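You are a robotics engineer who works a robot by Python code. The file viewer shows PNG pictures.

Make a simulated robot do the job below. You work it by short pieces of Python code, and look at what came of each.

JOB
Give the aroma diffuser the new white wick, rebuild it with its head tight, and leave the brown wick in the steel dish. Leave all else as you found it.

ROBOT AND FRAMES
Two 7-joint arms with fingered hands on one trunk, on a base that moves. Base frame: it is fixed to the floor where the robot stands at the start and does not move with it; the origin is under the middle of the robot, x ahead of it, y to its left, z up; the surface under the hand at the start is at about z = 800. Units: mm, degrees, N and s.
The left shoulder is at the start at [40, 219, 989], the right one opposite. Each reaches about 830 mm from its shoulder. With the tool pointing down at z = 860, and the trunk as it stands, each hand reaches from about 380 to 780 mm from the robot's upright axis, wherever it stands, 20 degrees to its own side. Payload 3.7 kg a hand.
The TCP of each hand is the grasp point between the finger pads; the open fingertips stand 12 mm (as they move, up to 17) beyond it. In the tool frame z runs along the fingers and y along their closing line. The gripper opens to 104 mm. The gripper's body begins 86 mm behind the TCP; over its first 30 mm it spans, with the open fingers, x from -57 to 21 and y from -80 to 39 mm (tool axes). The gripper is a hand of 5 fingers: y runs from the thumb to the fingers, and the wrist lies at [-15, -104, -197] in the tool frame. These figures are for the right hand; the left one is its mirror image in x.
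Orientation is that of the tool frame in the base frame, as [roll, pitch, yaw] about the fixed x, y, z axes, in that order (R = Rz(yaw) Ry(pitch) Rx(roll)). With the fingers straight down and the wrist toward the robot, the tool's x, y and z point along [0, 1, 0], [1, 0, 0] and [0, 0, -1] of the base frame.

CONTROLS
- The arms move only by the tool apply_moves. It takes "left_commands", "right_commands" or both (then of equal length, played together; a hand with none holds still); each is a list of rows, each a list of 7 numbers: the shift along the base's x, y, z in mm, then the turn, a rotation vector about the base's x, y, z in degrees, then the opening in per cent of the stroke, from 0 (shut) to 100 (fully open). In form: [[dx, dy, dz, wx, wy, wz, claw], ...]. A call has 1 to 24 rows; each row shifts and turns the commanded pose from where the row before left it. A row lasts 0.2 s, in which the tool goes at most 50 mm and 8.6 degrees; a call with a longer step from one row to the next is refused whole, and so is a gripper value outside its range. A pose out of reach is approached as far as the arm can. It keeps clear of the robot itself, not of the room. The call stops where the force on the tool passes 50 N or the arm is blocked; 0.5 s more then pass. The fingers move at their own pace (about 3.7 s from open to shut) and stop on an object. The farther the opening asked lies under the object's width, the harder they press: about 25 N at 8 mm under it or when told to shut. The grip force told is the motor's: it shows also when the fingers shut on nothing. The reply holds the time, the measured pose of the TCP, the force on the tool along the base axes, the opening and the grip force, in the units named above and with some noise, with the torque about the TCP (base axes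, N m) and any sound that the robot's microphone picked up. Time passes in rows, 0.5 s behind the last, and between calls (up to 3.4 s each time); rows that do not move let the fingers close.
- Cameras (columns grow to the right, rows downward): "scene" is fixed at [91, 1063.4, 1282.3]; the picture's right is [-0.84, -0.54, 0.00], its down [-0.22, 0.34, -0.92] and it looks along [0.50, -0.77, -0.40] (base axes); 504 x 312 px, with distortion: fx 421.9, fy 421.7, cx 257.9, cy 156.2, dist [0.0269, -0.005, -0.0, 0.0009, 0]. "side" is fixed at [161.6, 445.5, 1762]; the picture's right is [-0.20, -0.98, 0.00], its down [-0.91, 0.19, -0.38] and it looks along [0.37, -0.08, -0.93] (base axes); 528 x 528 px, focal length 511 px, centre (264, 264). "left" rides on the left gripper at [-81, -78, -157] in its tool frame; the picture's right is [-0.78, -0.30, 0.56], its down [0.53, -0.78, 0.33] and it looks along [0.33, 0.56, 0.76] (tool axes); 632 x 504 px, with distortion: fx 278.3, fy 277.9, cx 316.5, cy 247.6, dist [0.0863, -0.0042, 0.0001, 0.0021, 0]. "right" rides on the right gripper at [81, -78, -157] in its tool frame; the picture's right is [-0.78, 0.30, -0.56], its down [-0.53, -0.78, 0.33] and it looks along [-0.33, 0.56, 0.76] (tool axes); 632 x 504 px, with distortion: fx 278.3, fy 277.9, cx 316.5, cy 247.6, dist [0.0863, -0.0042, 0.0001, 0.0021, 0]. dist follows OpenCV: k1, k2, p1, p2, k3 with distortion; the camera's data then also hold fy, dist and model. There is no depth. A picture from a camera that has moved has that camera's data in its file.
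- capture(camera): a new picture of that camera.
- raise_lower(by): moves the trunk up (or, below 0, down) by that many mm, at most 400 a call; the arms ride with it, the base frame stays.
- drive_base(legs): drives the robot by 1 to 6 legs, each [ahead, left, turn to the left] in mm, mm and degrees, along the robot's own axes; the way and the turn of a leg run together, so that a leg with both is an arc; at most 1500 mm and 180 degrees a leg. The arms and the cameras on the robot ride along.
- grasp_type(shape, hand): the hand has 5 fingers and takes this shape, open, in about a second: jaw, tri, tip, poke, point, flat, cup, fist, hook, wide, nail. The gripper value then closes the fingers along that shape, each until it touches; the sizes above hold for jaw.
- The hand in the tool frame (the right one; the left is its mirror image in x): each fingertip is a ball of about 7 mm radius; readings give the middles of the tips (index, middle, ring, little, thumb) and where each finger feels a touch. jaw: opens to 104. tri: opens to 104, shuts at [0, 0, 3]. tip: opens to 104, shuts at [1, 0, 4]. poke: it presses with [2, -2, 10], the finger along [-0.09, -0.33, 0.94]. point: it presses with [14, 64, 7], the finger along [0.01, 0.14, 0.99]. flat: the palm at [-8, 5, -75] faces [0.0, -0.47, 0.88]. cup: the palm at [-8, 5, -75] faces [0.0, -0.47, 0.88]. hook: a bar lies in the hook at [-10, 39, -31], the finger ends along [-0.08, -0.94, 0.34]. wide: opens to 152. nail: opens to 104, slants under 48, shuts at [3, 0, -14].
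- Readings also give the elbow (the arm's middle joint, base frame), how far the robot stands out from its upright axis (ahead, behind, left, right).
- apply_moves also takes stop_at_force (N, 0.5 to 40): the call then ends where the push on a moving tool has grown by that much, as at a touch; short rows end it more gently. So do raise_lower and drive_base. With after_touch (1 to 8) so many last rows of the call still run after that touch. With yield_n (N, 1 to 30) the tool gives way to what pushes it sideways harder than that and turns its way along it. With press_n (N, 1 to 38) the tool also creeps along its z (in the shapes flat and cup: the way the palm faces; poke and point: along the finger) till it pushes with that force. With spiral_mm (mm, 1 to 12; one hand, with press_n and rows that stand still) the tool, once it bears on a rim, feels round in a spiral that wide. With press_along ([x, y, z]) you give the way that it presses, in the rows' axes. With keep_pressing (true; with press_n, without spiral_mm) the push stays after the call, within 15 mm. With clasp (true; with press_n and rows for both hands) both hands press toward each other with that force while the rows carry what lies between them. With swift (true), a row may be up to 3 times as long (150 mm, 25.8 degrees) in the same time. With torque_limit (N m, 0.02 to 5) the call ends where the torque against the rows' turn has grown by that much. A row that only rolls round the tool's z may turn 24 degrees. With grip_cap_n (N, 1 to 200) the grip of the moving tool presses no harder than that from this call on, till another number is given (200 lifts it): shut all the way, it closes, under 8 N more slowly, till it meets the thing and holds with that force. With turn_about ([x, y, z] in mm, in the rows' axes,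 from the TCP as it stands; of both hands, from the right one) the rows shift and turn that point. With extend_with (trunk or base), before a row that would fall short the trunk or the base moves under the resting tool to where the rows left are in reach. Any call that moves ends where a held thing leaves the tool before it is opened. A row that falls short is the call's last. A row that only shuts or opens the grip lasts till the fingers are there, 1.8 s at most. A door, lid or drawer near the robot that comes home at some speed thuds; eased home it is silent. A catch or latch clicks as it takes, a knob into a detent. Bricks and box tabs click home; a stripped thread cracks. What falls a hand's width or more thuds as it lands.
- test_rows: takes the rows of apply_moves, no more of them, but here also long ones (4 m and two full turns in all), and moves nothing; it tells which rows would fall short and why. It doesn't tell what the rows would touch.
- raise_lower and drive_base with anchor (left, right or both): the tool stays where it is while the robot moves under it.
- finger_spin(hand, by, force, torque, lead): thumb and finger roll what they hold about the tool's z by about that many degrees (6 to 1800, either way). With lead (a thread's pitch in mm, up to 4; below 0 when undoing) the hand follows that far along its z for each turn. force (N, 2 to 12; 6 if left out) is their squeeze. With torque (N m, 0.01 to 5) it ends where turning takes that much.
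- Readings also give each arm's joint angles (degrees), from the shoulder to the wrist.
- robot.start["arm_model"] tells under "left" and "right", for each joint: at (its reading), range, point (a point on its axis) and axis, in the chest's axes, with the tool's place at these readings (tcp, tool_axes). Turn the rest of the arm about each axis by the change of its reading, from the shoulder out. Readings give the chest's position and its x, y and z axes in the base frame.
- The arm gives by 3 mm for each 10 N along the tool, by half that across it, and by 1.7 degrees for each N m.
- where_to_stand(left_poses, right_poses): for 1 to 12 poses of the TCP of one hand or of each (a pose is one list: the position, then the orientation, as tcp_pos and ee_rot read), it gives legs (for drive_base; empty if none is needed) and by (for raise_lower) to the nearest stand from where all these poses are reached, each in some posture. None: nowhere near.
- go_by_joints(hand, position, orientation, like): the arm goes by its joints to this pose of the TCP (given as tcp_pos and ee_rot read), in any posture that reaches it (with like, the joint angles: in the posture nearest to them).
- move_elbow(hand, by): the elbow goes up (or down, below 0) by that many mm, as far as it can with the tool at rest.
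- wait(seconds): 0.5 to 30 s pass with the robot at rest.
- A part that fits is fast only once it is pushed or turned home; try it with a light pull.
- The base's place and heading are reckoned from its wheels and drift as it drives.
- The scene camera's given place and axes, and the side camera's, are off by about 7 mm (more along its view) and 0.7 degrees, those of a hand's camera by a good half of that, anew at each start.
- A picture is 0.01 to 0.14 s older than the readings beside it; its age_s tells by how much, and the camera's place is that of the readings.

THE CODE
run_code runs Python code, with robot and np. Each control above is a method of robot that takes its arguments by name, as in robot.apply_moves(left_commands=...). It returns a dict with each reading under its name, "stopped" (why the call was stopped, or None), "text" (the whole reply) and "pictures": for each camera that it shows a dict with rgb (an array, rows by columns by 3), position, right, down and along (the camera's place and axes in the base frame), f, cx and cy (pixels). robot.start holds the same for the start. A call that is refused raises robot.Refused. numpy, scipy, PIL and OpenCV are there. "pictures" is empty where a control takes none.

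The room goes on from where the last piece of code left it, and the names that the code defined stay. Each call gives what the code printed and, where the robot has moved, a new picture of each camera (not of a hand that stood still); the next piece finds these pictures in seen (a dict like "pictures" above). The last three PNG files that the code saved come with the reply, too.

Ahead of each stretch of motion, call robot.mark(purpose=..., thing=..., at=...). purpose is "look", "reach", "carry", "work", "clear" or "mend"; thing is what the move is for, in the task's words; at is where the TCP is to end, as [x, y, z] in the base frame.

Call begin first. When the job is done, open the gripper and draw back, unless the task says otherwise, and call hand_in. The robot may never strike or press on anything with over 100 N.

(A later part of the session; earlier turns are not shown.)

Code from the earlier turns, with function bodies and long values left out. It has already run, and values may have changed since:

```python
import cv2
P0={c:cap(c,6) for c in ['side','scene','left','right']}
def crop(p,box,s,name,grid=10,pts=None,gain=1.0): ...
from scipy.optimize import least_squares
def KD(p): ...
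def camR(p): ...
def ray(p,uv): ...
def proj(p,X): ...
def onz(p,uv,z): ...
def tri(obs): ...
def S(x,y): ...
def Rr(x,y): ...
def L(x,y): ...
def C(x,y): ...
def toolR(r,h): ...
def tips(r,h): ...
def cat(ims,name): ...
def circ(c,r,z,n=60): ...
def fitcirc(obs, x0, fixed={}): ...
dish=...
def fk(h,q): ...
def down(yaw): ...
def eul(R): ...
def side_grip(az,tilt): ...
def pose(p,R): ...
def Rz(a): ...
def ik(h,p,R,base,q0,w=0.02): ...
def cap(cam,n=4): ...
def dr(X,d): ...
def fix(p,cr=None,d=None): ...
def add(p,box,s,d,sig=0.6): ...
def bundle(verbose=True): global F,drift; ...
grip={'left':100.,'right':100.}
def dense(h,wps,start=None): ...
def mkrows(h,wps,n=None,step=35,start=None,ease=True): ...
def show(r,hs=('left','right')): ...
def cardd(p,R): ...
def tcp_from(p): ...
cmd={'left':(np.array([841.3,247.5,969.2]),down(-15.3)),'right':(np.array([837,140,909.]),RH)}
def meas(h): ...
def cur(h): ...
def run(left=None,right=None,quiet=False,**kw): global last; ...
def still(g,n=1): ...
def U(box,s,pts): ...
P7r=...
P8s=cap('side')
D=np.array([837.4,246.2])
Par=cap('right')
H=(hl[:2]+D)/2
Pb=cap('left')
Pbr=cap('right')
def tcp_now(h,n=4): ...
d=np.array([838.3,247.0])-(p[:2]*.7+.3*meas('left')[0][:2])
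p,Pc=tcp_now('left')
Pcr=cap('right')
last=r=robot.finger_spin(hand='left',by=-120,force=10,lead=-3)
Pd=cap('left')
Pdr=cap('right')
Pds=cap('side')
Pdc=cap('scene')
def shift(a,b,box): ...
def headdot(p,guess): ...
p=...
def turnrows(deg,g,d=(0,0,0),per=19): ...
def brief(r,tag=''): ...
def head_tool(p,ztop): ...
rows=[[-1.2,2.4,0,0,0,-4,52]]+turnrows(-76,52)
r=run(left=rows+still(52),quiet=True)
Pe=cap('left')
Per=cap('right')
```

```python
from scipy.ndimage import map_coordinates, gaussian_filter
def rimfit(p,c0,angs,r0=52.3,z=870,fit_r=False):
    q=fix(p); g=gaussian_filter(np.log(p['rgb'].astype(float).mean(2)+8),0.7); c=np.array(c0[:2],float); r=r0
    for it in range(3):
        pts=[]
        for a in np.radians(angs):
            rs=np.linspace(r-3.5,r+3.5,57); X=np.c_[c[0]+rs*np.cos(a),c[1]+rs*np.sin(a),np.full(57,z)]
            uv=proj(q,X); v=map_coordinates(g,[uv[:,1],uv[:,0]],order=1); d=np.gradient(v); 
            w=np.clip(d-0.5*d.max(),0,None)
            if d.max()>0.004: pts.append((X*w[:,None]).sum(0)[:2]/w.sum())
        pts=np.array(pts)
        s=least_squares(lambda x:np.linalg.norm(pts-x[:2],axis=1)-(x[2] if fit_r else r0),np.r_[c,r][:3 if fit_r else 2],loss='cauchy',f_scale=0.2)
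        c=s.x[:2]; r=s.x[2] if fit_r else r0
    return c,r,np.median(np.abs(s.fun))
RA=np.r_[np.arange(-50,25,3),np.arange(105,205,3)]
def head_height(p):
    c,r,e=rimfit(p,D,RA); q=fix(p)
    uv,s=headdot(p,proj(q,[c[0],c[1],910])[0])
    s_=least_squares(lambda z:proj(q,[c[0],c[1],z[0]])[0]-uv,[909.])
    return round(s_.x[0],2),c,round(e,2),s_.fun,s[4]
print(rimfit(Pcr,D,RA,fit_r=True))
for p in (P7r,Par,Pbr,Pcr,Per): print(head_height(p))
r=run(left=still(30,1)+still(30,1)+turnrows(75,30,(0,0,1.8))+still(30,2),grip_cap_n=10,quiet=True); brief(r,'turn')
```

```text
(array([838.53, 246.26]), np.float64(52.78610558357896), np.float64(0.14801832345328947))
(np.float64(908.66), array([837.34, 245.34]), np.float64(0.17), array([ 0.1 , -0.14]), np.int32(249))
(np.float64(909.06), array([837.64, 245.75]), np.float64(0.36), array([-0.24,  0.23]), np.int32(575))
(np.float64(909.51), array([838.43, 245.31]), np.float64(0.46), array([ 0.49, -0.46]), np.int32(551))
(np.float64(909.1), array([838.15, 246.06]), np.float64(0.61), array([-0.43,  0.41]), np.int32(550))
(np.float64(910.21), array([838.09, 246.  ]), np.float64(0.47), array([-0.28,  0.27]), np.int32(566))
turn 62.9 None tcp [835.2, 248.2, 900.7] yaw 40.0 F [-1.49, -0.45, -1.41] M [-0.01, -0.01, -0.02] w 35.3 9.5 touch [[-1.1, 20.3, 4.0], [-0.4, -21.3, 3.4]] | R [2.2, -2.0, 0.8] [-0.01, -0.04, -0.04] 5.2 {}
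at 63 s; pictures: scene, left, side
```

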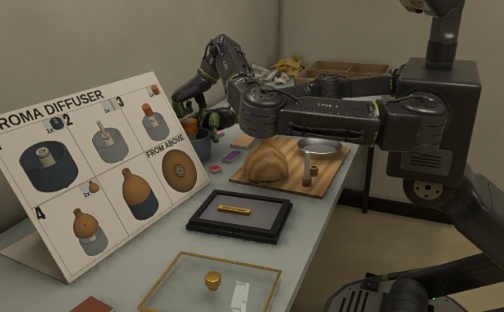

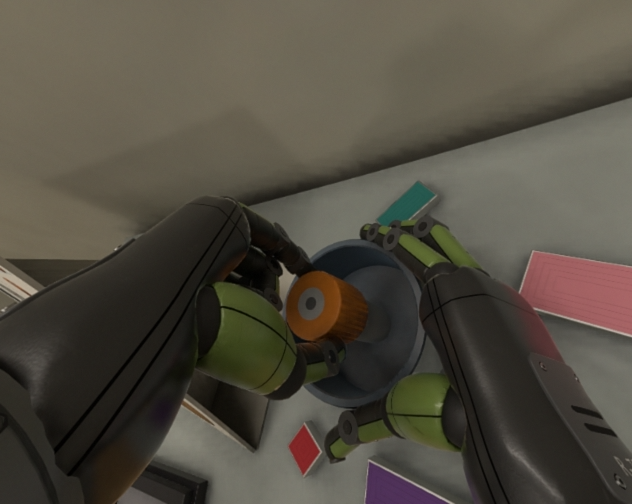

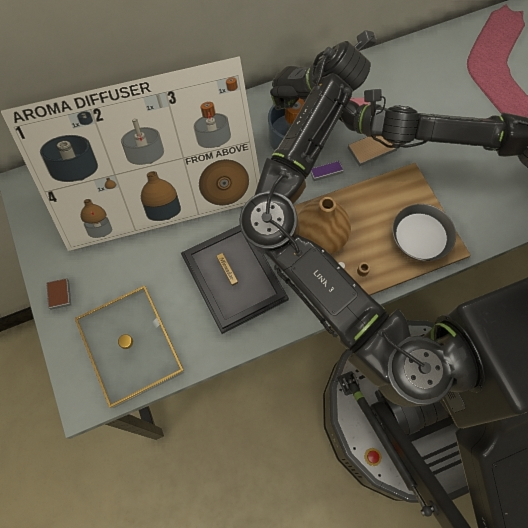

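```python
undone=195; zgrip=899.8+0.62
def undo_stroke():
    global undone,zgrip
    dz=zgrip-cmd['left'][0][2]
    r=run(left=still(52,1)+turnrows(-75,52,(0,0,dz)),quiet=True); brief(r,'back')
    if r['stopped']: return 'stop'
    pr=cap('right',2); hh=head_height(pr); print('   undone',undone,'height',hh[0],hh[1])
    r=run(left=still(30,2)+turnrows(75,30,(0,0,2.7))+still(30,3),grip_cap_n=10,quiet=True); brief(r,'turn')
    undone+=75; zgrip+=0.62
    if r['stopped']: return 'stop'
    if r['left_mean force'][2]>-1.1: return 'free?'
    if np.linalg.norm(r['left_mean force'])>6: return 'force'
for i in range(4):
    o=undo_stroke()
    if o: break
print(o,undone)
```

```text
back 65.0 None tcp [835.7, 248.4, 900.2] yaw -34.8 F [0.8, 0.0, 0.1] M [0.01, 0.01, 0.0] w 55.1 0.1 touch [] | R [1.1, -2.3, 1.0] [-0.04, -0.08, -0.03] 5.1 {}
   undone 195 height 910.84 [837.96 246.01]
turn 67.8 None tcp [835.5, 248.4, 900.5] yaw 40.3 F [-1.57, 0.2, -4.59] M [-0.01, 0.01, -0.02] w 36.3 9.8 touch [[-1.4, 19.2, 3.3], [-0.9, -22.0, 2.6]] | R [0.7, -3.3, 2.9] [0.0, -0.07, -0.05] 4.5 {}
back 70.5 None tcp [835.6, 248.1, 900.2] yaw -34.9 F [0.3, -0.1, -0.2] M [-0.01, 0.02, -0.02] w 54.2 0.0 touch [] | R [0.5, -1.1, 1.5] [-0.05, -0.1, 0.07] 4.8 {}
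   undone 270 height 911.45 [837.96 246.13]
turn 73.6 None tcp [837.2, 246.9, 902.6] yaw 40.2 F [-1.8, -0.57, -5.51] M [-0.01, 0.02, -0.02] w 34.3 9.7 touch [[-1.4, 19.6, 4.6], [-0.3, -22.4, 3.5]] | R [2.6, -2.1, 1.9] [-0.03, -0.06, -0.03] 4.7 {}
back 76.7 None tcp [838.3, 247.3, 900.9] yaw -35.0 F [0.0, 0.0, -1.0] M [0.02, 0.04, -0.01] w 54.5 0.0 touch [] | R [2.1, -2.8, 2.1] [-0.01, -0.07, 0.04] 5.0 {}
   undone 345 height 912.06 [837.87 246.26]
turn 79.4 None tcp [836.8, 247.7, 902.1] yaw 40.4 F [-1.38, -0.02, -3.34] M [0.0, -0.08, -0.02] w 35.2 10.0 touch [[-0.1, 20.1, 3.4], [0.3, -21.3, 3.2]] | R [0.8, -1.5, 2.1] [0.04, -0.08, 0.0] 5.5 {}
back 81.7 None tcp [837.3, 247.7, 902.2] yaw -34.7 F [0.0, -0.3, -0.3] M [-0.02, -0.02, 0.01] w 55.2 0.0 touch [] | R [0.3, -2.3, 1.2] [-0.01, -0.09, 0.02] 5.1 {}
   undone 420 height 912.8 [837.82 246.16]
turn 84.5 None tcp [836.4, 247.0, 903.3] yaw 40.3 F [0.84, 1.35, -3.65] M [0.05, -0.04, -0.02] w 34.6 10.6 touch [[0.7, 19.8, 3.7], [0.1, -20.7, 3.2]] | R [1.7, -2.0, 1.2] [-0.03, -0.1, 0.0] 5.2 {}
None 495
at 85 s; pictures: scene, side
```

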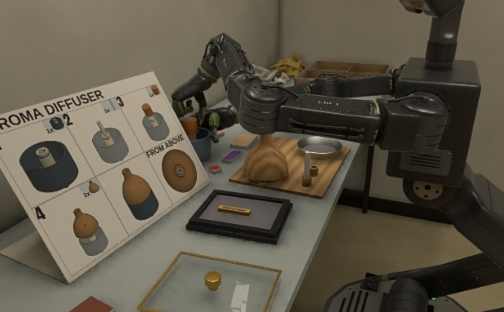

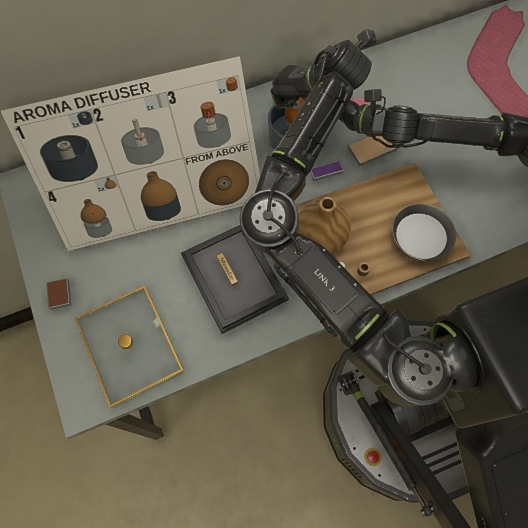

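```python
def undo_stroke():
    global undone,zgrip
    dz=zgrip-cmd['left'][0][2]
    r=run(left=still(52,1)+turnrows(-75,52,(0,0,dz)),quiet=True); brief(r,'back')
    if r['stopped']: return 'stop'
    pr=cap('right',1); hh=head_height(pr); print('   undone',undone,'height',hh[0],hh[1])
    r=run(left=still(30,2)+turnrows(75,30,(0,0,2.4))+still(30,3),grip_cap_n=10,quiet=True); brief(r,'turn')
    undone+=75; zgrip+=0.63
    if r['stopped']: return 'stop'
    if r['left_mean force'][2]>-1.2: return 'free?'
    if np.linalg.norm(r['left_mean force'])>6.5: return 'force'
for i in range(5):
    o=undo_stroke()
    if o: break
print(o,undone)
```

```text
back 86.6 None tcp [837.7, 248.3, 902.8] yaw -34.9 F [-0.4, -0.7, 1.0] M [0.03, 0.02, -0.06] w 54.9 0.1 touch [] | R [1.0, -1.2, 1.5] [-0.02, 0.01, 0.02] 4.6 {}
   undone 495 height 913.09 [837.08 245.85]
turn 89.7 None tcp [836.3, 247.5, 903.6] yaw 40.1 F [-1.92, -0.05, -3.92] M [0.03, 0.0, -0.03] w 34.5 10.2 touch [[0.1, 19.1, 3.7], [-0.5, -21.8, 2.8]] | R [0.8, -2.3, 0.3] [0.02, -0.04, 0.02] 5.0 {}
back 93.0 None tcp [836.1, 247.7, 903.5] yaw -35.0 F [-0.4, 0.5, 0.3] M [-0.04, 0.03, -0.01] w 54.6 0.1 touch [] | R [0.7, -1.9, 1.0] [0.02, -0.03, 0.04] 5.0 {}
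   undone 570 height 913.69 [837.16 245.84]
turn 95.9 None tcp [836.7, 247.6, 903.4] yaw 40.3 F [-1.13, -1.05, -3.69] M [-0.01, -0.01, -0.01] w 36.5 9.6 touch [[1.7, 19.9, 4.2], [0.0, -21.2, 1.9]] | R [1.2, -1.7, 1.2] [-0.04, -0.08, -0.01] 5.1 {}
back 98.6 None tcp [837.6, 247.7, 904.2] yaw -34.9 F [0.2, 0.8, 0.3] M [0.0, -0.03, 0.01] w 54.1 0.0 touch [] | R [0.7, -1.6, 0.2] [0.0, -0.04, 0.09] 5.2 {}
   undone 645 height 914.43 [837.04 245.82]
turn 101.6 None tcp [836.2, 247.3, 905.1] yaw 39.9 F [-0.9, -0.99, -2.73] M [0.01, 0.02, 0.0] w 36.2 9.6 touch [[0.1, 20.1, 3.5], [-0.8, -22.0, 2.6]] | R [0.6, -1.8, 1.4] [0.03, -0.09, 0.06] 5.4 {}
back 104.0 None tcp [838.1, 248.8, 905.1] yaw -35.0 F [0.4, 0.5, 0.1] M [-0.01, 0.02, -0.01] w 54.9 0.1 touch [] | R [0.7, -2.6, 0.1] [0.03, -0.04, 0.05] 5.1 {}
   undone 720 height 914.99 [837.03 245.79]
turn 107.0 None tcp [836.1, 249.7, 908.7] yaw 40.3 F [-0.09, 0.36, 0.11] M [-0.03, 0.02, 0.0] w 36.9 10.2 touch [[1.6, 20.0, 5.2], [-0.7, -20.7, 3.6]] | R [0.2, -1.0, 1.6] [-0.02, -0.04, 0.04] 5.1 {}
free? 795
at 107 s; pictures: scene, left, side
```

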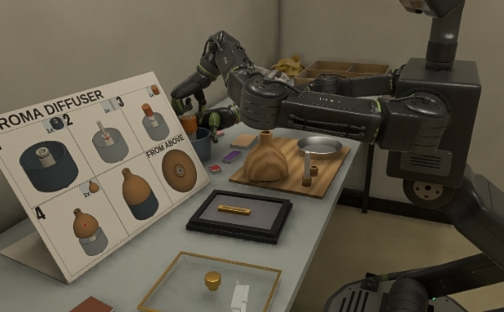

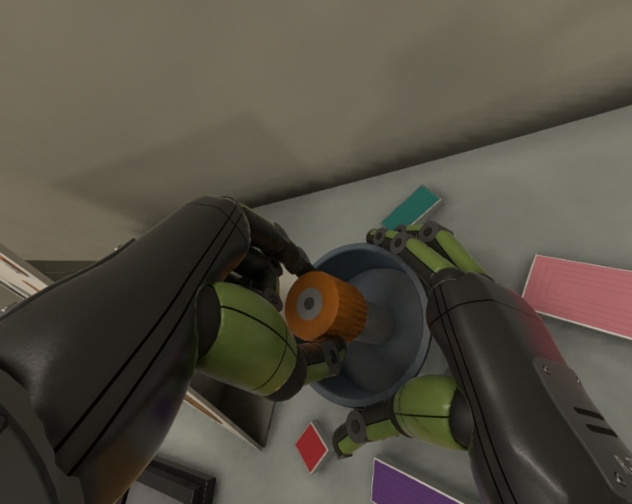

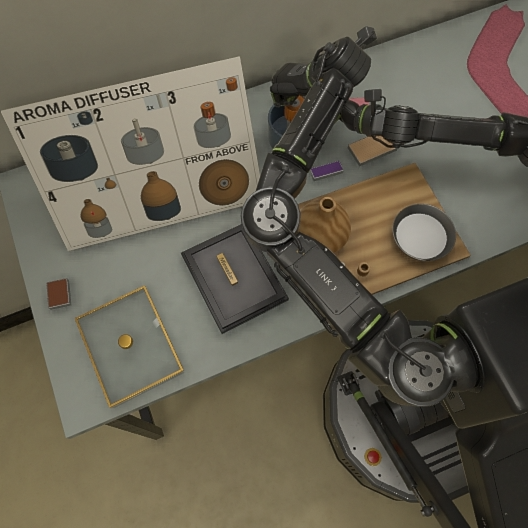

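```python
head_off=meas('left'); print(cmd['left'][0])
robot.mark(purpose='carry',thing='diffuser head',at=[645,135,835])
r=run(left=[[0,-0.5,5,0,0,0,30]]+[[0,0,5,0,0,0,30]]*6,stop_at_force=3,quiet=True); brief(r)
if r['stopped'] is None:
    lr=mkrows('left',[([835,246,965],down(35)),([705,240,985],down(0))],step=40)
    r=run(left=lr,quiet=True); brief(r)
Pf=cap('left'); Pfr=cap('right'); Pfs=cap('side'); Pfc=cap('scene')
crop(Pfr,(200,190,400,400),5,'a.png',20,None,1.3)
cat([crop(Pfs,(260,85,330,165),9,'b.png',10,None,1.3),crop(Pfc,(170,90,240,170),9,'b.png',10,None,1.3)],'b.png')
```

```text
[837.7  246.7  907.19]
 109.7 None tcp [837.0, 249.1, 942.5] yaw 40.2 F [0.4, 0.8, -0.3] M [0.03, 0.02, 0.01] w 36.9 10.3 touch [[0.6, 19.9, 2.9], [-0.8, -20.7, 3.2]] | R [1.6, -3.4, 0.4] [-0.01, -0.06, -0.06] 8.9 {}
 111.6 None tcp [701.8, 241.7, 986.2] yaw 0.3 F [-0.4, -0.4, -0.8] M [0.0, -0.03, -0.03] w 36.9 9.9 touch [[1.4, 19.9, 4.3], [-1.7, -21.4, 2.9]] | R [1.4, -4.0, 0.9] [-0.02, -0.09, -0.05] 8.8 {}
at 112 s; pictures: scene, left, side, a.png, b.png
```

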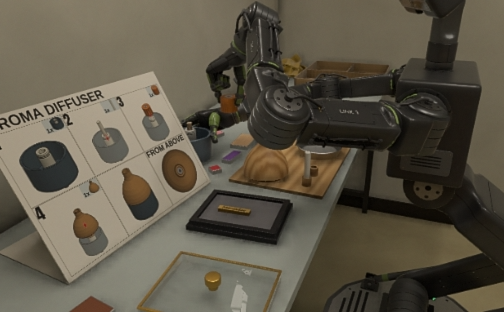

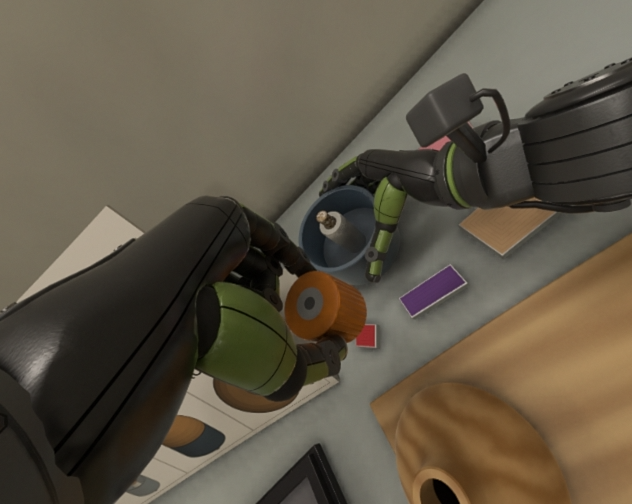

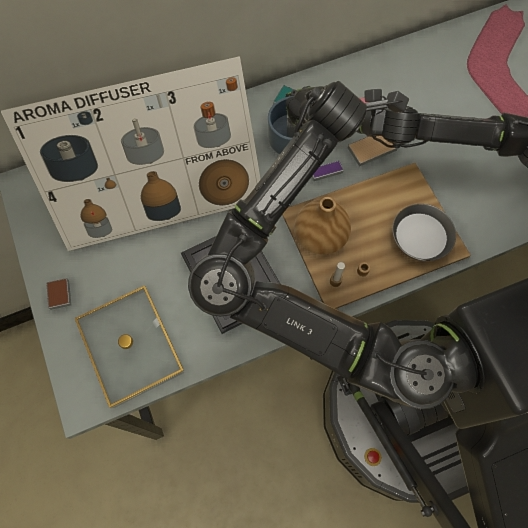

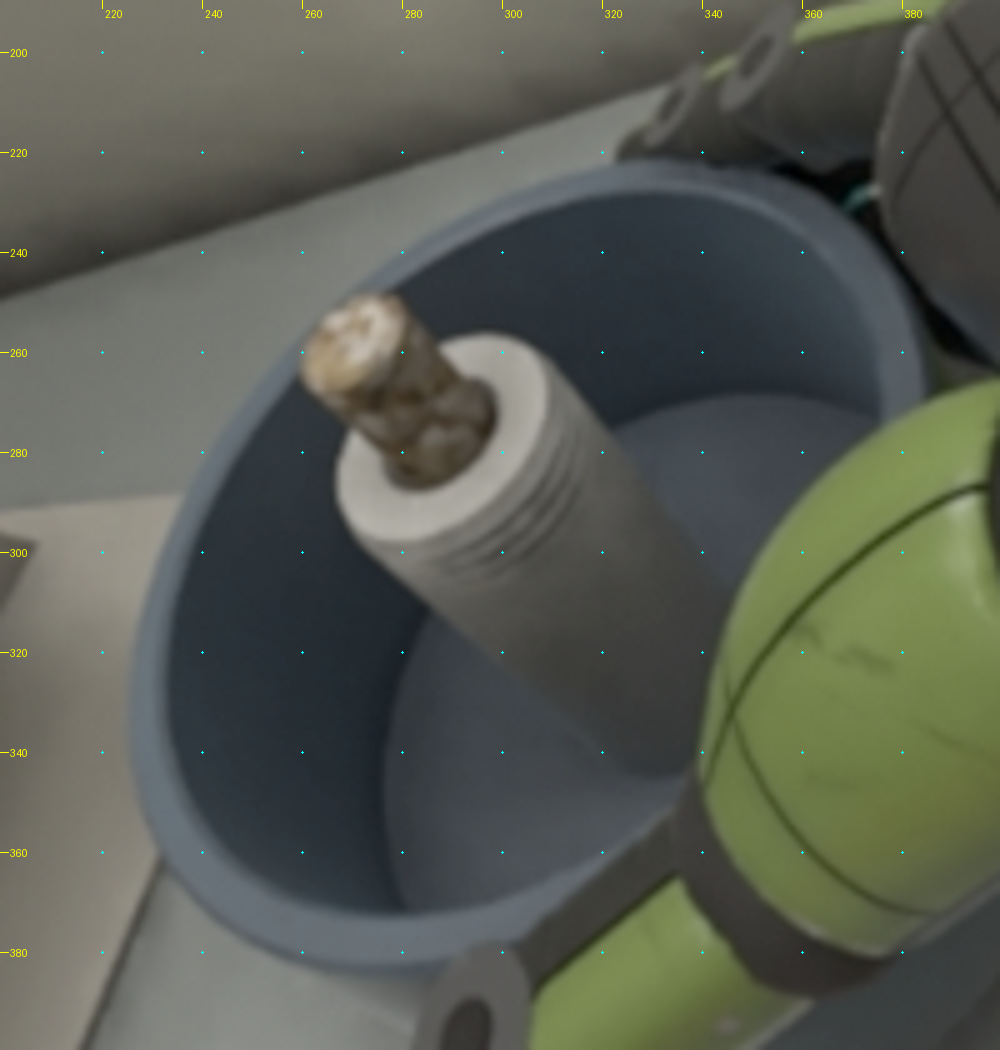

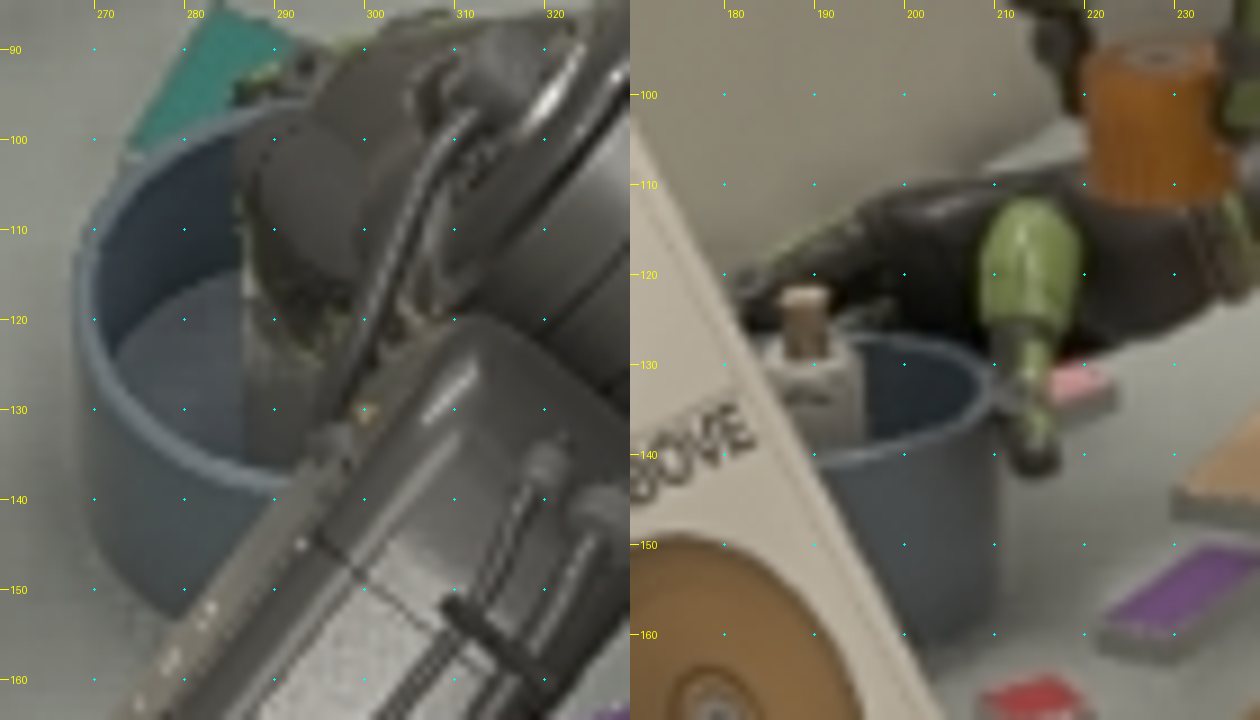

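```python
c,_,_=rimfit(Pfr,D,RA,r0=52.7); print('tank',c)
tube_o=[(Pfr,u) for u in U((200,190),5,[(490,334),(549,392),(520,465),(455,522),(397,541),(337,480)])]
print('tube',fitcirc(tube_o,[c[0],c[1],884,16],{0:c[0],1:c[1]}))
print('wick',fitcirc([(Pfr,u) for u in U((200,190),5,[(375,293),(408,325),(380,375),(333,396),(302,365),(330,315)])],[c[0],c[1],903,6.5],{0:c[0],1:c[1]}))
lr=mkrows('left',[([658,185,965],down(-6)),([645,137,900],down(-10)),([645,135,846],down(-10))],step=35)
t=robot.test_rows(left_commands=lr+[[0,0,-20,0,0,0,30]])['text']; print(t[:200])
if t.startswith('every'):
    r=run(left=lr,quiet=True); brief(r)
    if r['stopped'] is None:
        r=run(left=[[0,0,-4,0,0,0,30]]+[[0,0,-2,0,0,0,30]]*8,stop_at_force=1.8,quiet=True); brief(r)
```

```text
tank [836.99 245.48]
tube (array([836.99, 245.48, 884.19,  15.31]), array([ 0. , -0.4,  0.1,  0.3, -0.1,  0.1]))
wick (array([836.99, 245.48, 902.63,   7.58]), array([-0. ,  0.2, -0.4,  0.1,  0.2, -0.3]))
every row is in reach
left fingertips at the last pose, as now bent (base frame): [[669.0, 132.0, 823.0], [643.0, 146.0, 885.0], [643.0, 162.0, 892.0], [645.0, 174.0, 897.0], [619.0, 141.0, 824.0]]
 113.7 None tcp [641.8, 133.8, 846.7] yaw -9.7 F [-0.3, 0.7, -0.7] M [0.03, 0.04, 0.0] w 36.1 9.5 touch [[1.4, 20.3, 4.4], [-0.4, -21.1, 2.2]] | R [5.8, -2.4, 2.8] [-0.02, -0.14, -0.09] 10.1 {}
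 115.4 stopped in row 6 (left hand): the force on the tool changed by as much as was asked; the commanded pose now lies on the row's line, as far along as the tool got tcp [643.9, 137.6, 837.7] yaw -9.7 F [-0.1, 0.9, 0.7] M [0.04, 0.05, 0.01] w 36.1 10.2 touch [[1.0, 19.9, 4.1], [-1.4, -21.6, 2.5]] | R [2.7, -1.2, 0.4] [0.0, -0.12, -0.12] 9.9 {}
at 115 s; pictures: scene, right, left, side
```

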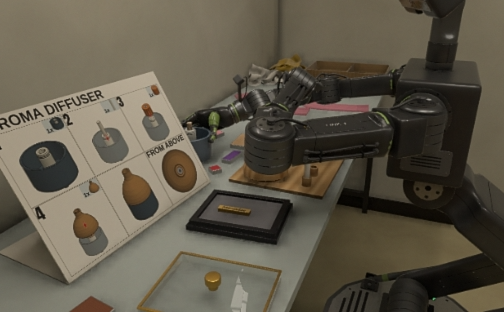

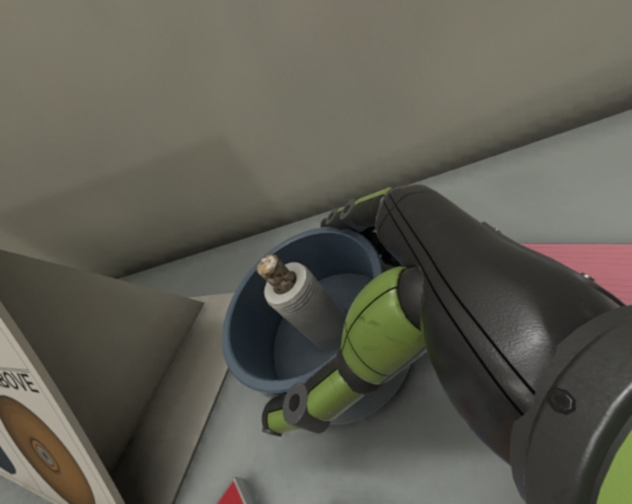

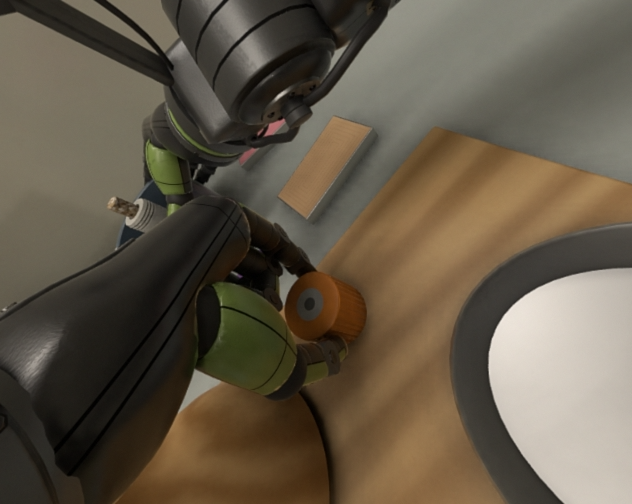

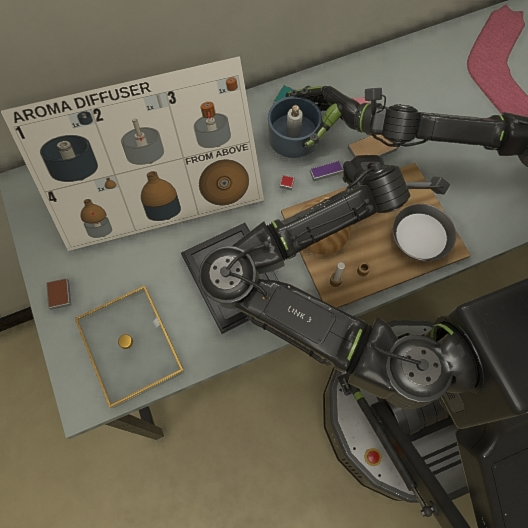

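```python
head_down=meas('left')
show(last,['right'])
Pg=cap('left'); Pgr=cap('right'); Pgs=cap('side',6)
c,_,e=rimfit(Pgr,D,RA,r0=52.7); print('tank right',c,e)
SA=np.arange(40,200,4)
print('tank side now',rimfit(Pgs,D,SA,r0=52.7),'before',rimfit(P8s,D,SA,r0=52.7))
pts=np.vstack([circ(c,15.3,884.2),circ(c,7,902.6,30),circ(c,52.7,870),circ(c,57.5,806)])
crop(Pgr,(200,200,420,440),4.5,'a.png',20,proj(fix(Pgr),pts),1.3)
cat([crop(P8s,(260,85,330,165),9,'b.png',10,None,1.3),crop(Pgs,(260,85,330,165),9,'b.png',10,None,1.3)],'b.png')
dish+=[(Pg,u) for u in [(450,355),(476,278),(530,240),(600,223),(470,450)]]
print(fitcirc(dish,[538,47,834,63]))
```

```text
t 115.4 stopped stopped in row 6 (left hand): the force on the tool changed by as much as was asked; the commanded pose now lies on the row's line, as far along as the tool got {"left joints allow a turn about the tool's z of": [220.0, -140.0], 'stopped in row 6 (left hand)': "the force on the tool changed by as much as was asked; the commanded pose now lies on the row's line, as far along as the tool got"}
right {'tcp_pos': [842.4, 241.1, 857.9], 'ee_rot': [179.1, -65.0, 90.2], 'force': [2.7, -1.2, 0.4], 'moment': [0.0, -0.12, -0.12], 'width': 116.3, 'finger_force': 9.9, 'shape': 'wide', 'fingertips': [[6.1, 60.0, 2.3], [-11.0, 57.3, 3.8], [-27.2, 54.6, 2.0], [-43.5, 52.7, -16.7], [-0.2, -70.5, -6.4]], 'touch': [[5.7, 49.2, -17.9], [-11.0, 52.2, 4.8], [-27.2, 48.9, 2.4], None, [-1.6, -54.6, -28.2]], 'joint angles': [76.6, 11.6, -80.8, 77.1, -149.9, 32.8, -56.9], 'elbow': [638.6, -219.7, 917.3]}
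chest [251.1, -17.9, 988.1]
tank right [836.58 243.96] 0.38619945248905907
tank side now (array([838.18, 245.57]), 52.7, np.float64(0.20908044457354436)) before (array([838.56, 244.86]), 52.7, np.float64(0.2852084530161214))
(array([536.79,  46.74, 834.71,  64.22]), array([ 0.8,  0. , -0. ,  0.3,  1.5,  0.1,  0.8,  1.1,  0.2, -0.3,  0.3,  0.3,  0.6,  0.1,  0.4, -0.2, -0.3, -1. ,  2.6, -1.7, -2. ,  1.6, -2. ]))
at 115 s; pictures: a.png, b.png
```

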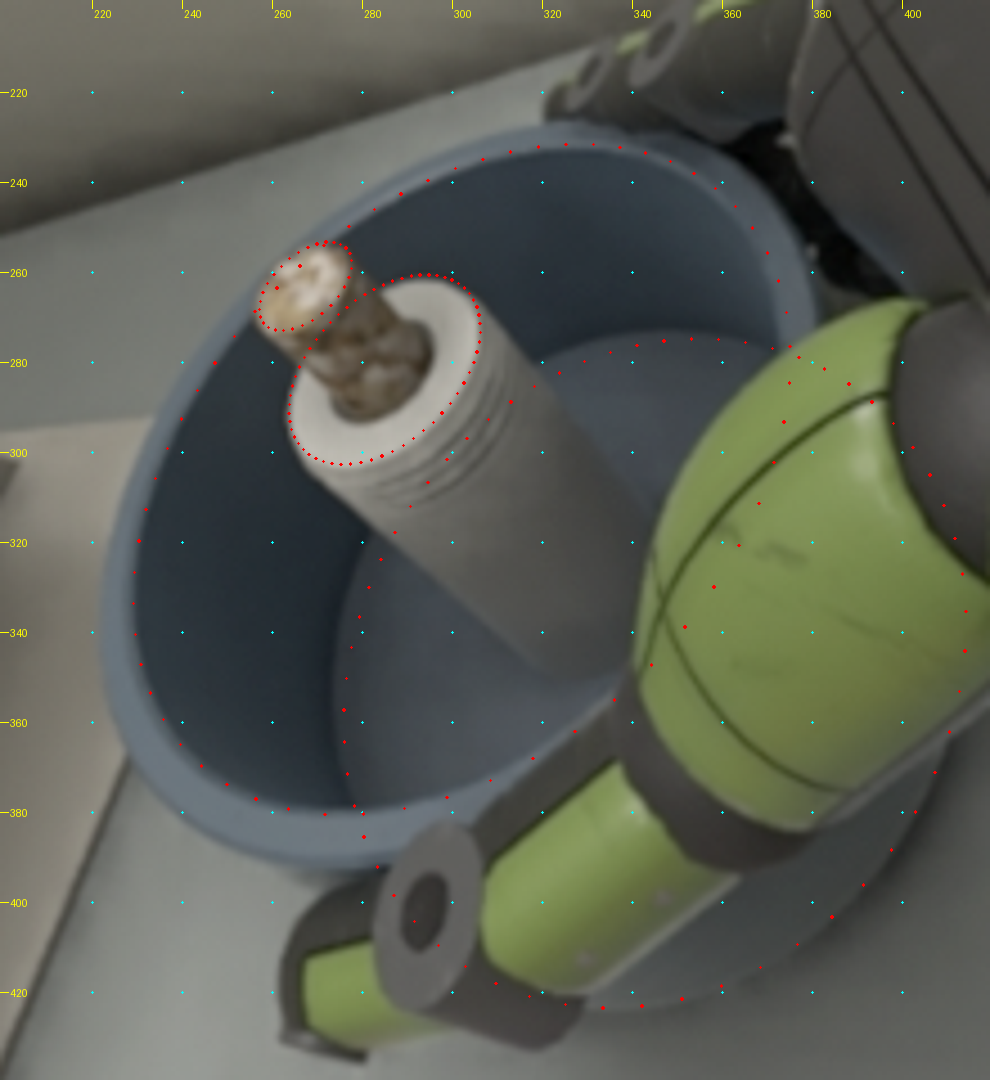

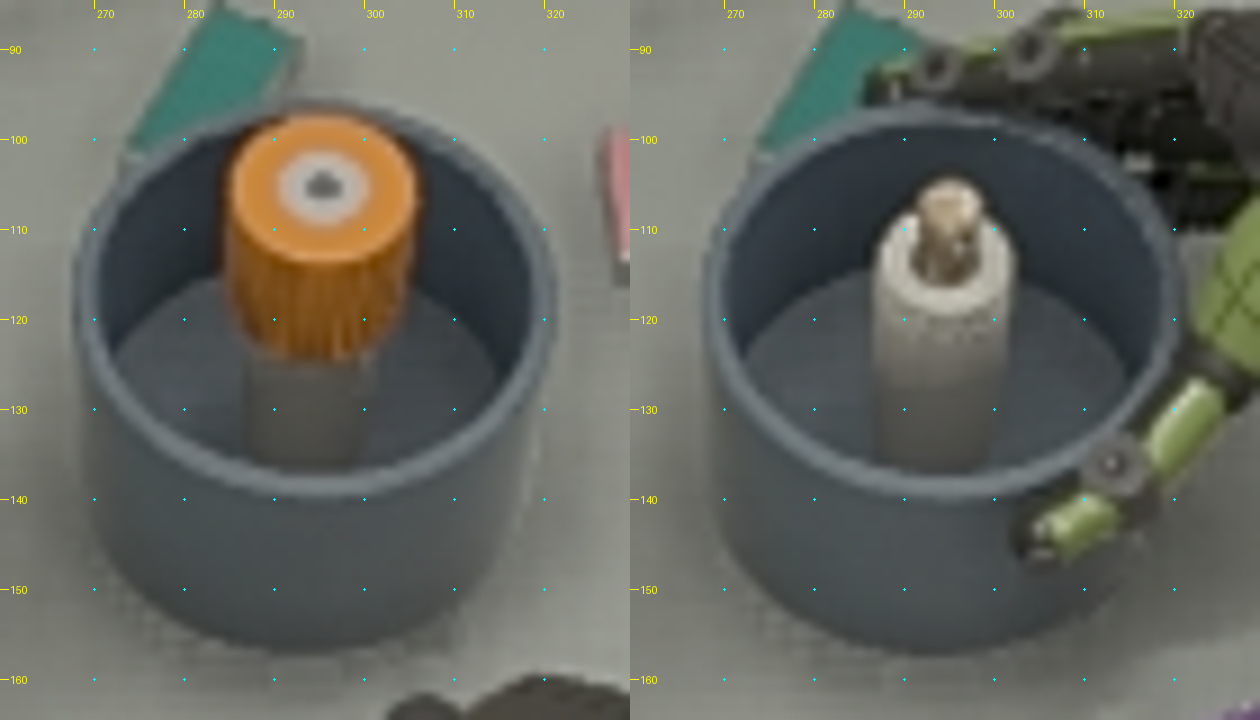

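```python
robot.mark(purpose='clear',thing='diffuser head',at=[644,138,880])
r=run(left=still(52,1)+[[0,0,14,0,0,0,52],[0,0,24,0,0,0,52]],quiet=True); brief(r)
Ph=cap('left')
robot.mark(purpose='reach',thing='brown wick',at=[837.6,246.7,899])
lr=mkrows('left',[([655,185,955],down(-11),30),([710,240,975],down(-13),30),([825,246,945],down(-15),30),([837.6,246.7,912],down(-15),30)],step=35)+still(30,1)
t=robot.test_rows(left_commands=lr)['text']; print(t[:40])
if t.startswith('every'):
    r=run(left=lr); brief(r)
Pi=cap('left'); Pir=cap('right')
def look(pl,pr,ztop=902.6):
    c,_,e=rimfit(pr,D,RA,r0=52.7); T4=tips(last,'left')[[0,4]]
    crop(pl,(260,230,420,390),6,'a.png',20,proj(fix(pl),np.vstack([circ(H,15.3,884.2),circ(H,7,ztop,30),T4])),1.3)
    crop(pr,(180,180,380,380),5,'b.png',20,proj(fix(pr),np.vstack([circ(c,15.3,884.2),circ(c,7,ztop,30),T4])),1.3)
    print('tank by right',c)
look(Pi,Pir)
```

```text
117.3 None tcp [643.4, 135.6, 874.2] yaw -9.7 F [0.8, 0.0, -0.5] M [0.01, 0.03, 0.01] w 54.5 0.0 touch [] | R [2.7, -0.8, 1.3] [0.02, -0.12, -0.08] 9.7 {}
every row is in reach
left fingertips at
t 120.2 stopped None {"left joints allow a turn about the tool's z of": [60.0, -110.0]}
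left {'tcp_pos': [837.9, 246.6, 911.4], 'ee_rot': [179.9, 0.0, 75.1], 'force': [-0.8, 0.5, 0.0], 'moment': [-0.02, 0.04, 0.02], 'width': 34.3, 'finger_force': 0.1, 'shape': 'tip', 'fingertips': [[-0.4, 22.2, 3.6], [9.3, -3.6, -47.4], [25.3, -6.7, -55.4], [36.4, -7.8, -62.4], [-0.2, -24.6, 3.1]], 'joint angles': [93.4, 34.2, -71.9, 74.3, 77.5, -74.0, 15.1], 'elbow': [489.8, 410.9, 1015.2]}
chest [249.7, -17.8, 989.8]
cmd {'left': array([837.6, 246.7, 912. ])}
 120.2 None tcp [837.9, 246.6, 911.4] yaw -14.9 F [-0.8, 0.5, 0.0] M [-0.02, 0.04, 0.02] w 34.3 0.1 touch [] | R [1.9, -2.9, 1.4] [0.02, -0.08, 0.05] 10.0 {}
tank by right [837.41 247.24]
at 120 s; pictures: scene, left, side, a.png, b.png
```

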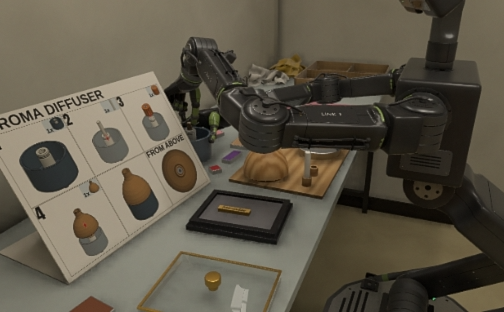

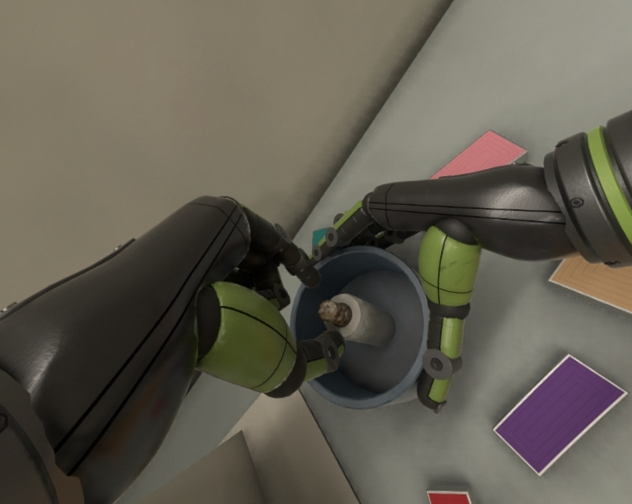

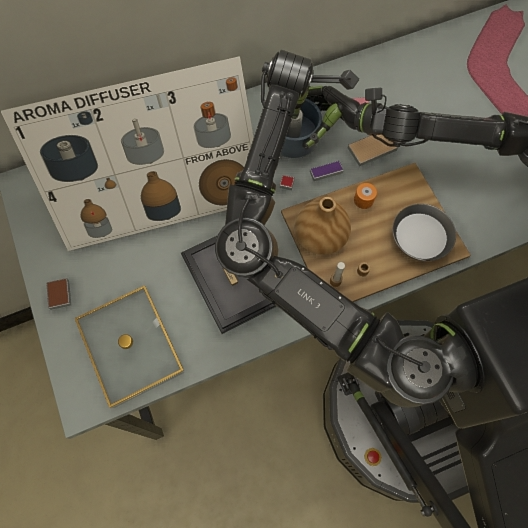

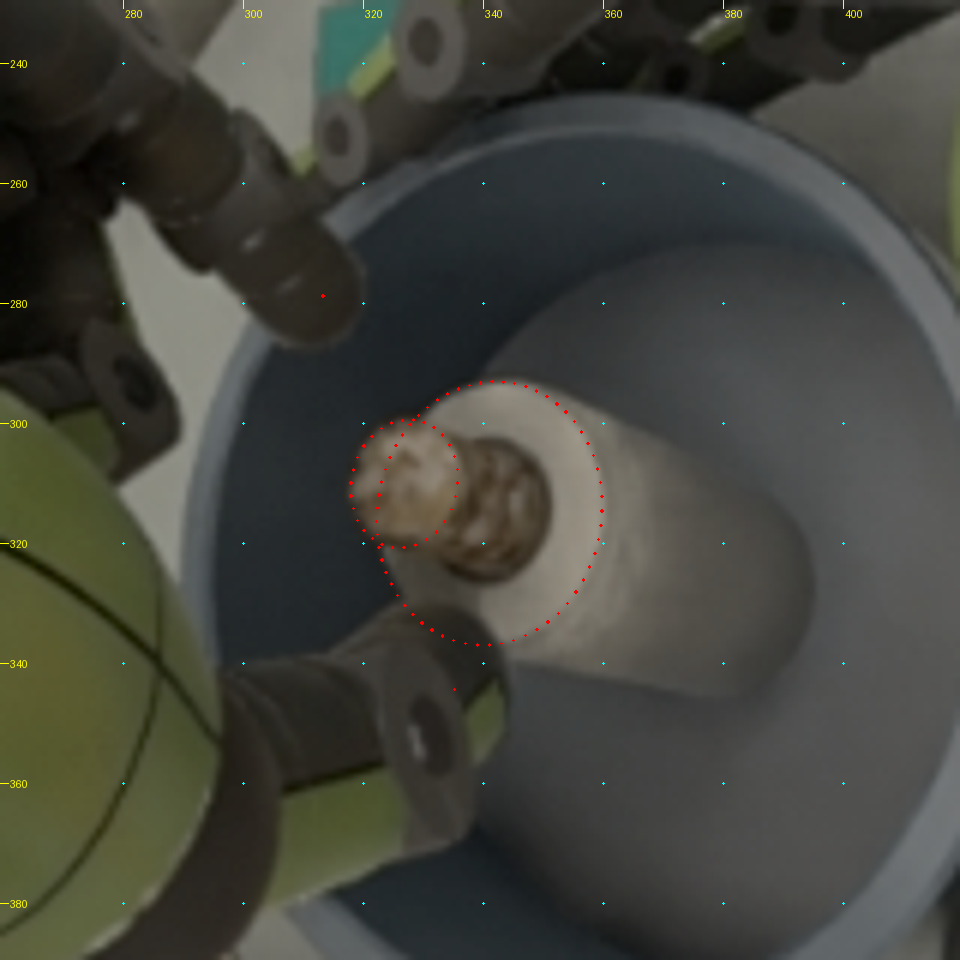

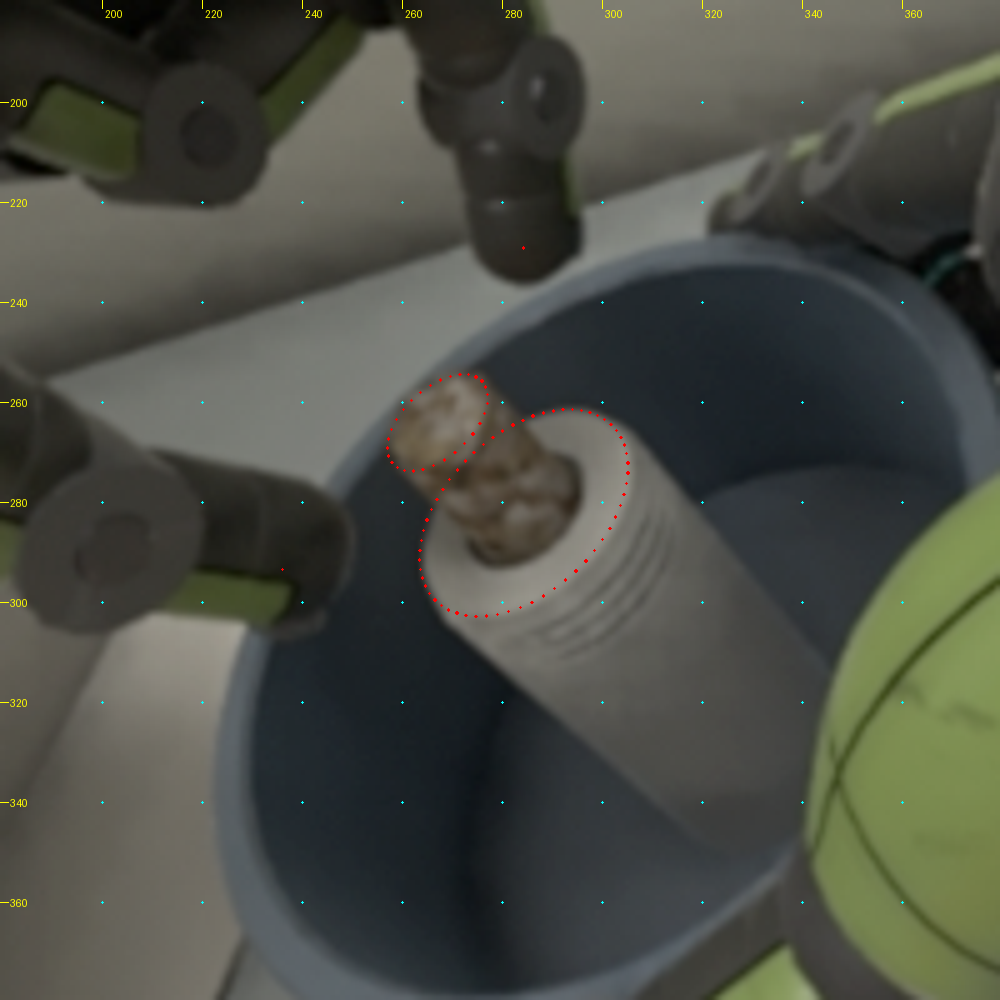

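```python
def tank_in_tool(p):
    t,R=tcp_from(p); yaw=np.degrees(np.arctan2(R[1,1],R[0,1]))
    A=yaw+np.r_[np.arange(-175,-5,4),np.arange(30,70,4)]
    c,rr,e=rimfit(p,H,A,r0=52.7,fit_r=True)
    return R.T@(np.r_[c,t[2]]-t),c,round(rr,2),round(e,2),t
print(tank_in_tool(Pi))
r=run(left=[[0,0,-8,0,0,0,21],[0,0,-5,0,0,0,21]]+still(21,1),quiet=True); brief(r)
Pj=cap('left'); o=tank_in_tool(Pj); print(o, r['left_fingertips'])
if abs(o[0][0])<1.3 and abs(o[0][1]+1)<2.2:
    r=run(left=still(0,2)+still(0,3),grip_cap_n=5); 
Pj=cap('left'); Pjr=cap('right'); look(Pj,Pjr); print(tank_in_tool(Pj))
```

```text
(array([-0.5, -0.7, -0. ]), array([837.09, 246.92]), np.float64(52.32), np.float64(0.13), array([837.9 , 247.22, 912.66]))
 121.2 None tcp [836.7, 246.2, 897.3] yaw -14.9 F [0.2, 0.2, 0.1] M [-0.01, 0.01, 0.01] w 23.5 0.1 touch [] | R [1.0, -2.6, 1.2] [-0.02, -0.1, -0.06] 10.1 {}
(array([ 0.69, -0.19,  0.  ]), array([837.25, 246.55]), np.float64(51.95), np.float64(0.1), array([837.26, 245.83, 897.84])) [[-0.8, 15.8, 2.9], [9.6, -4.5, -47.9], [25.3, -6.7, -55.4], [35.7, -8.5, -61.9], [-0.6, -15.8, 1.9]]
t 123.2 stopped None {"left joints allow a turn about the tool's z of": [60.0, -110.0]}
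left {'tcp_pos': [836.7, 246.2, 897.5], 'ee_rot': [179.9, 0.1, 75.1], 'force': [-0.4, 0.3, 0.0], 'mean force': [0.37, -0.08, 0.0], 'moment': [-0.04, 0.01, 0.01], 'width': 12.0, 'finger_force': 5.2, 'shape': 'tip', 'fingertips': [[-1.4, 10.2, 3.9], [7.7, -3.2, -55.2], [25.4, -6.0, -62.3], [35.6, -7.4, -69.3], [-0.1, -15.3, 2.7]], 'touch': [[-1.3, 4.9, 3.5], None, None, None, [-0.4, -8.8, 2.5]], 'joint angles': [91.8, 34.8, -72.2, 75.9, 76.6, -72.8, 16.0], 'elbow': [490.6, 411.7, 1005.8]}
chest [249.7, -17.9, 989.8]
cmd {'left': array([837.6, 246.7, 899. ])}
tank by right [836.69 245.96]
(array([ 0.6, -0.2,  0. ]), array([837.29, 246.51]), np.float64(51.99), np.float64(0.1), array([837.33, 245.88, 897.94]))
at 123 s; pictures: scene, left, side, a.png, b.png
```

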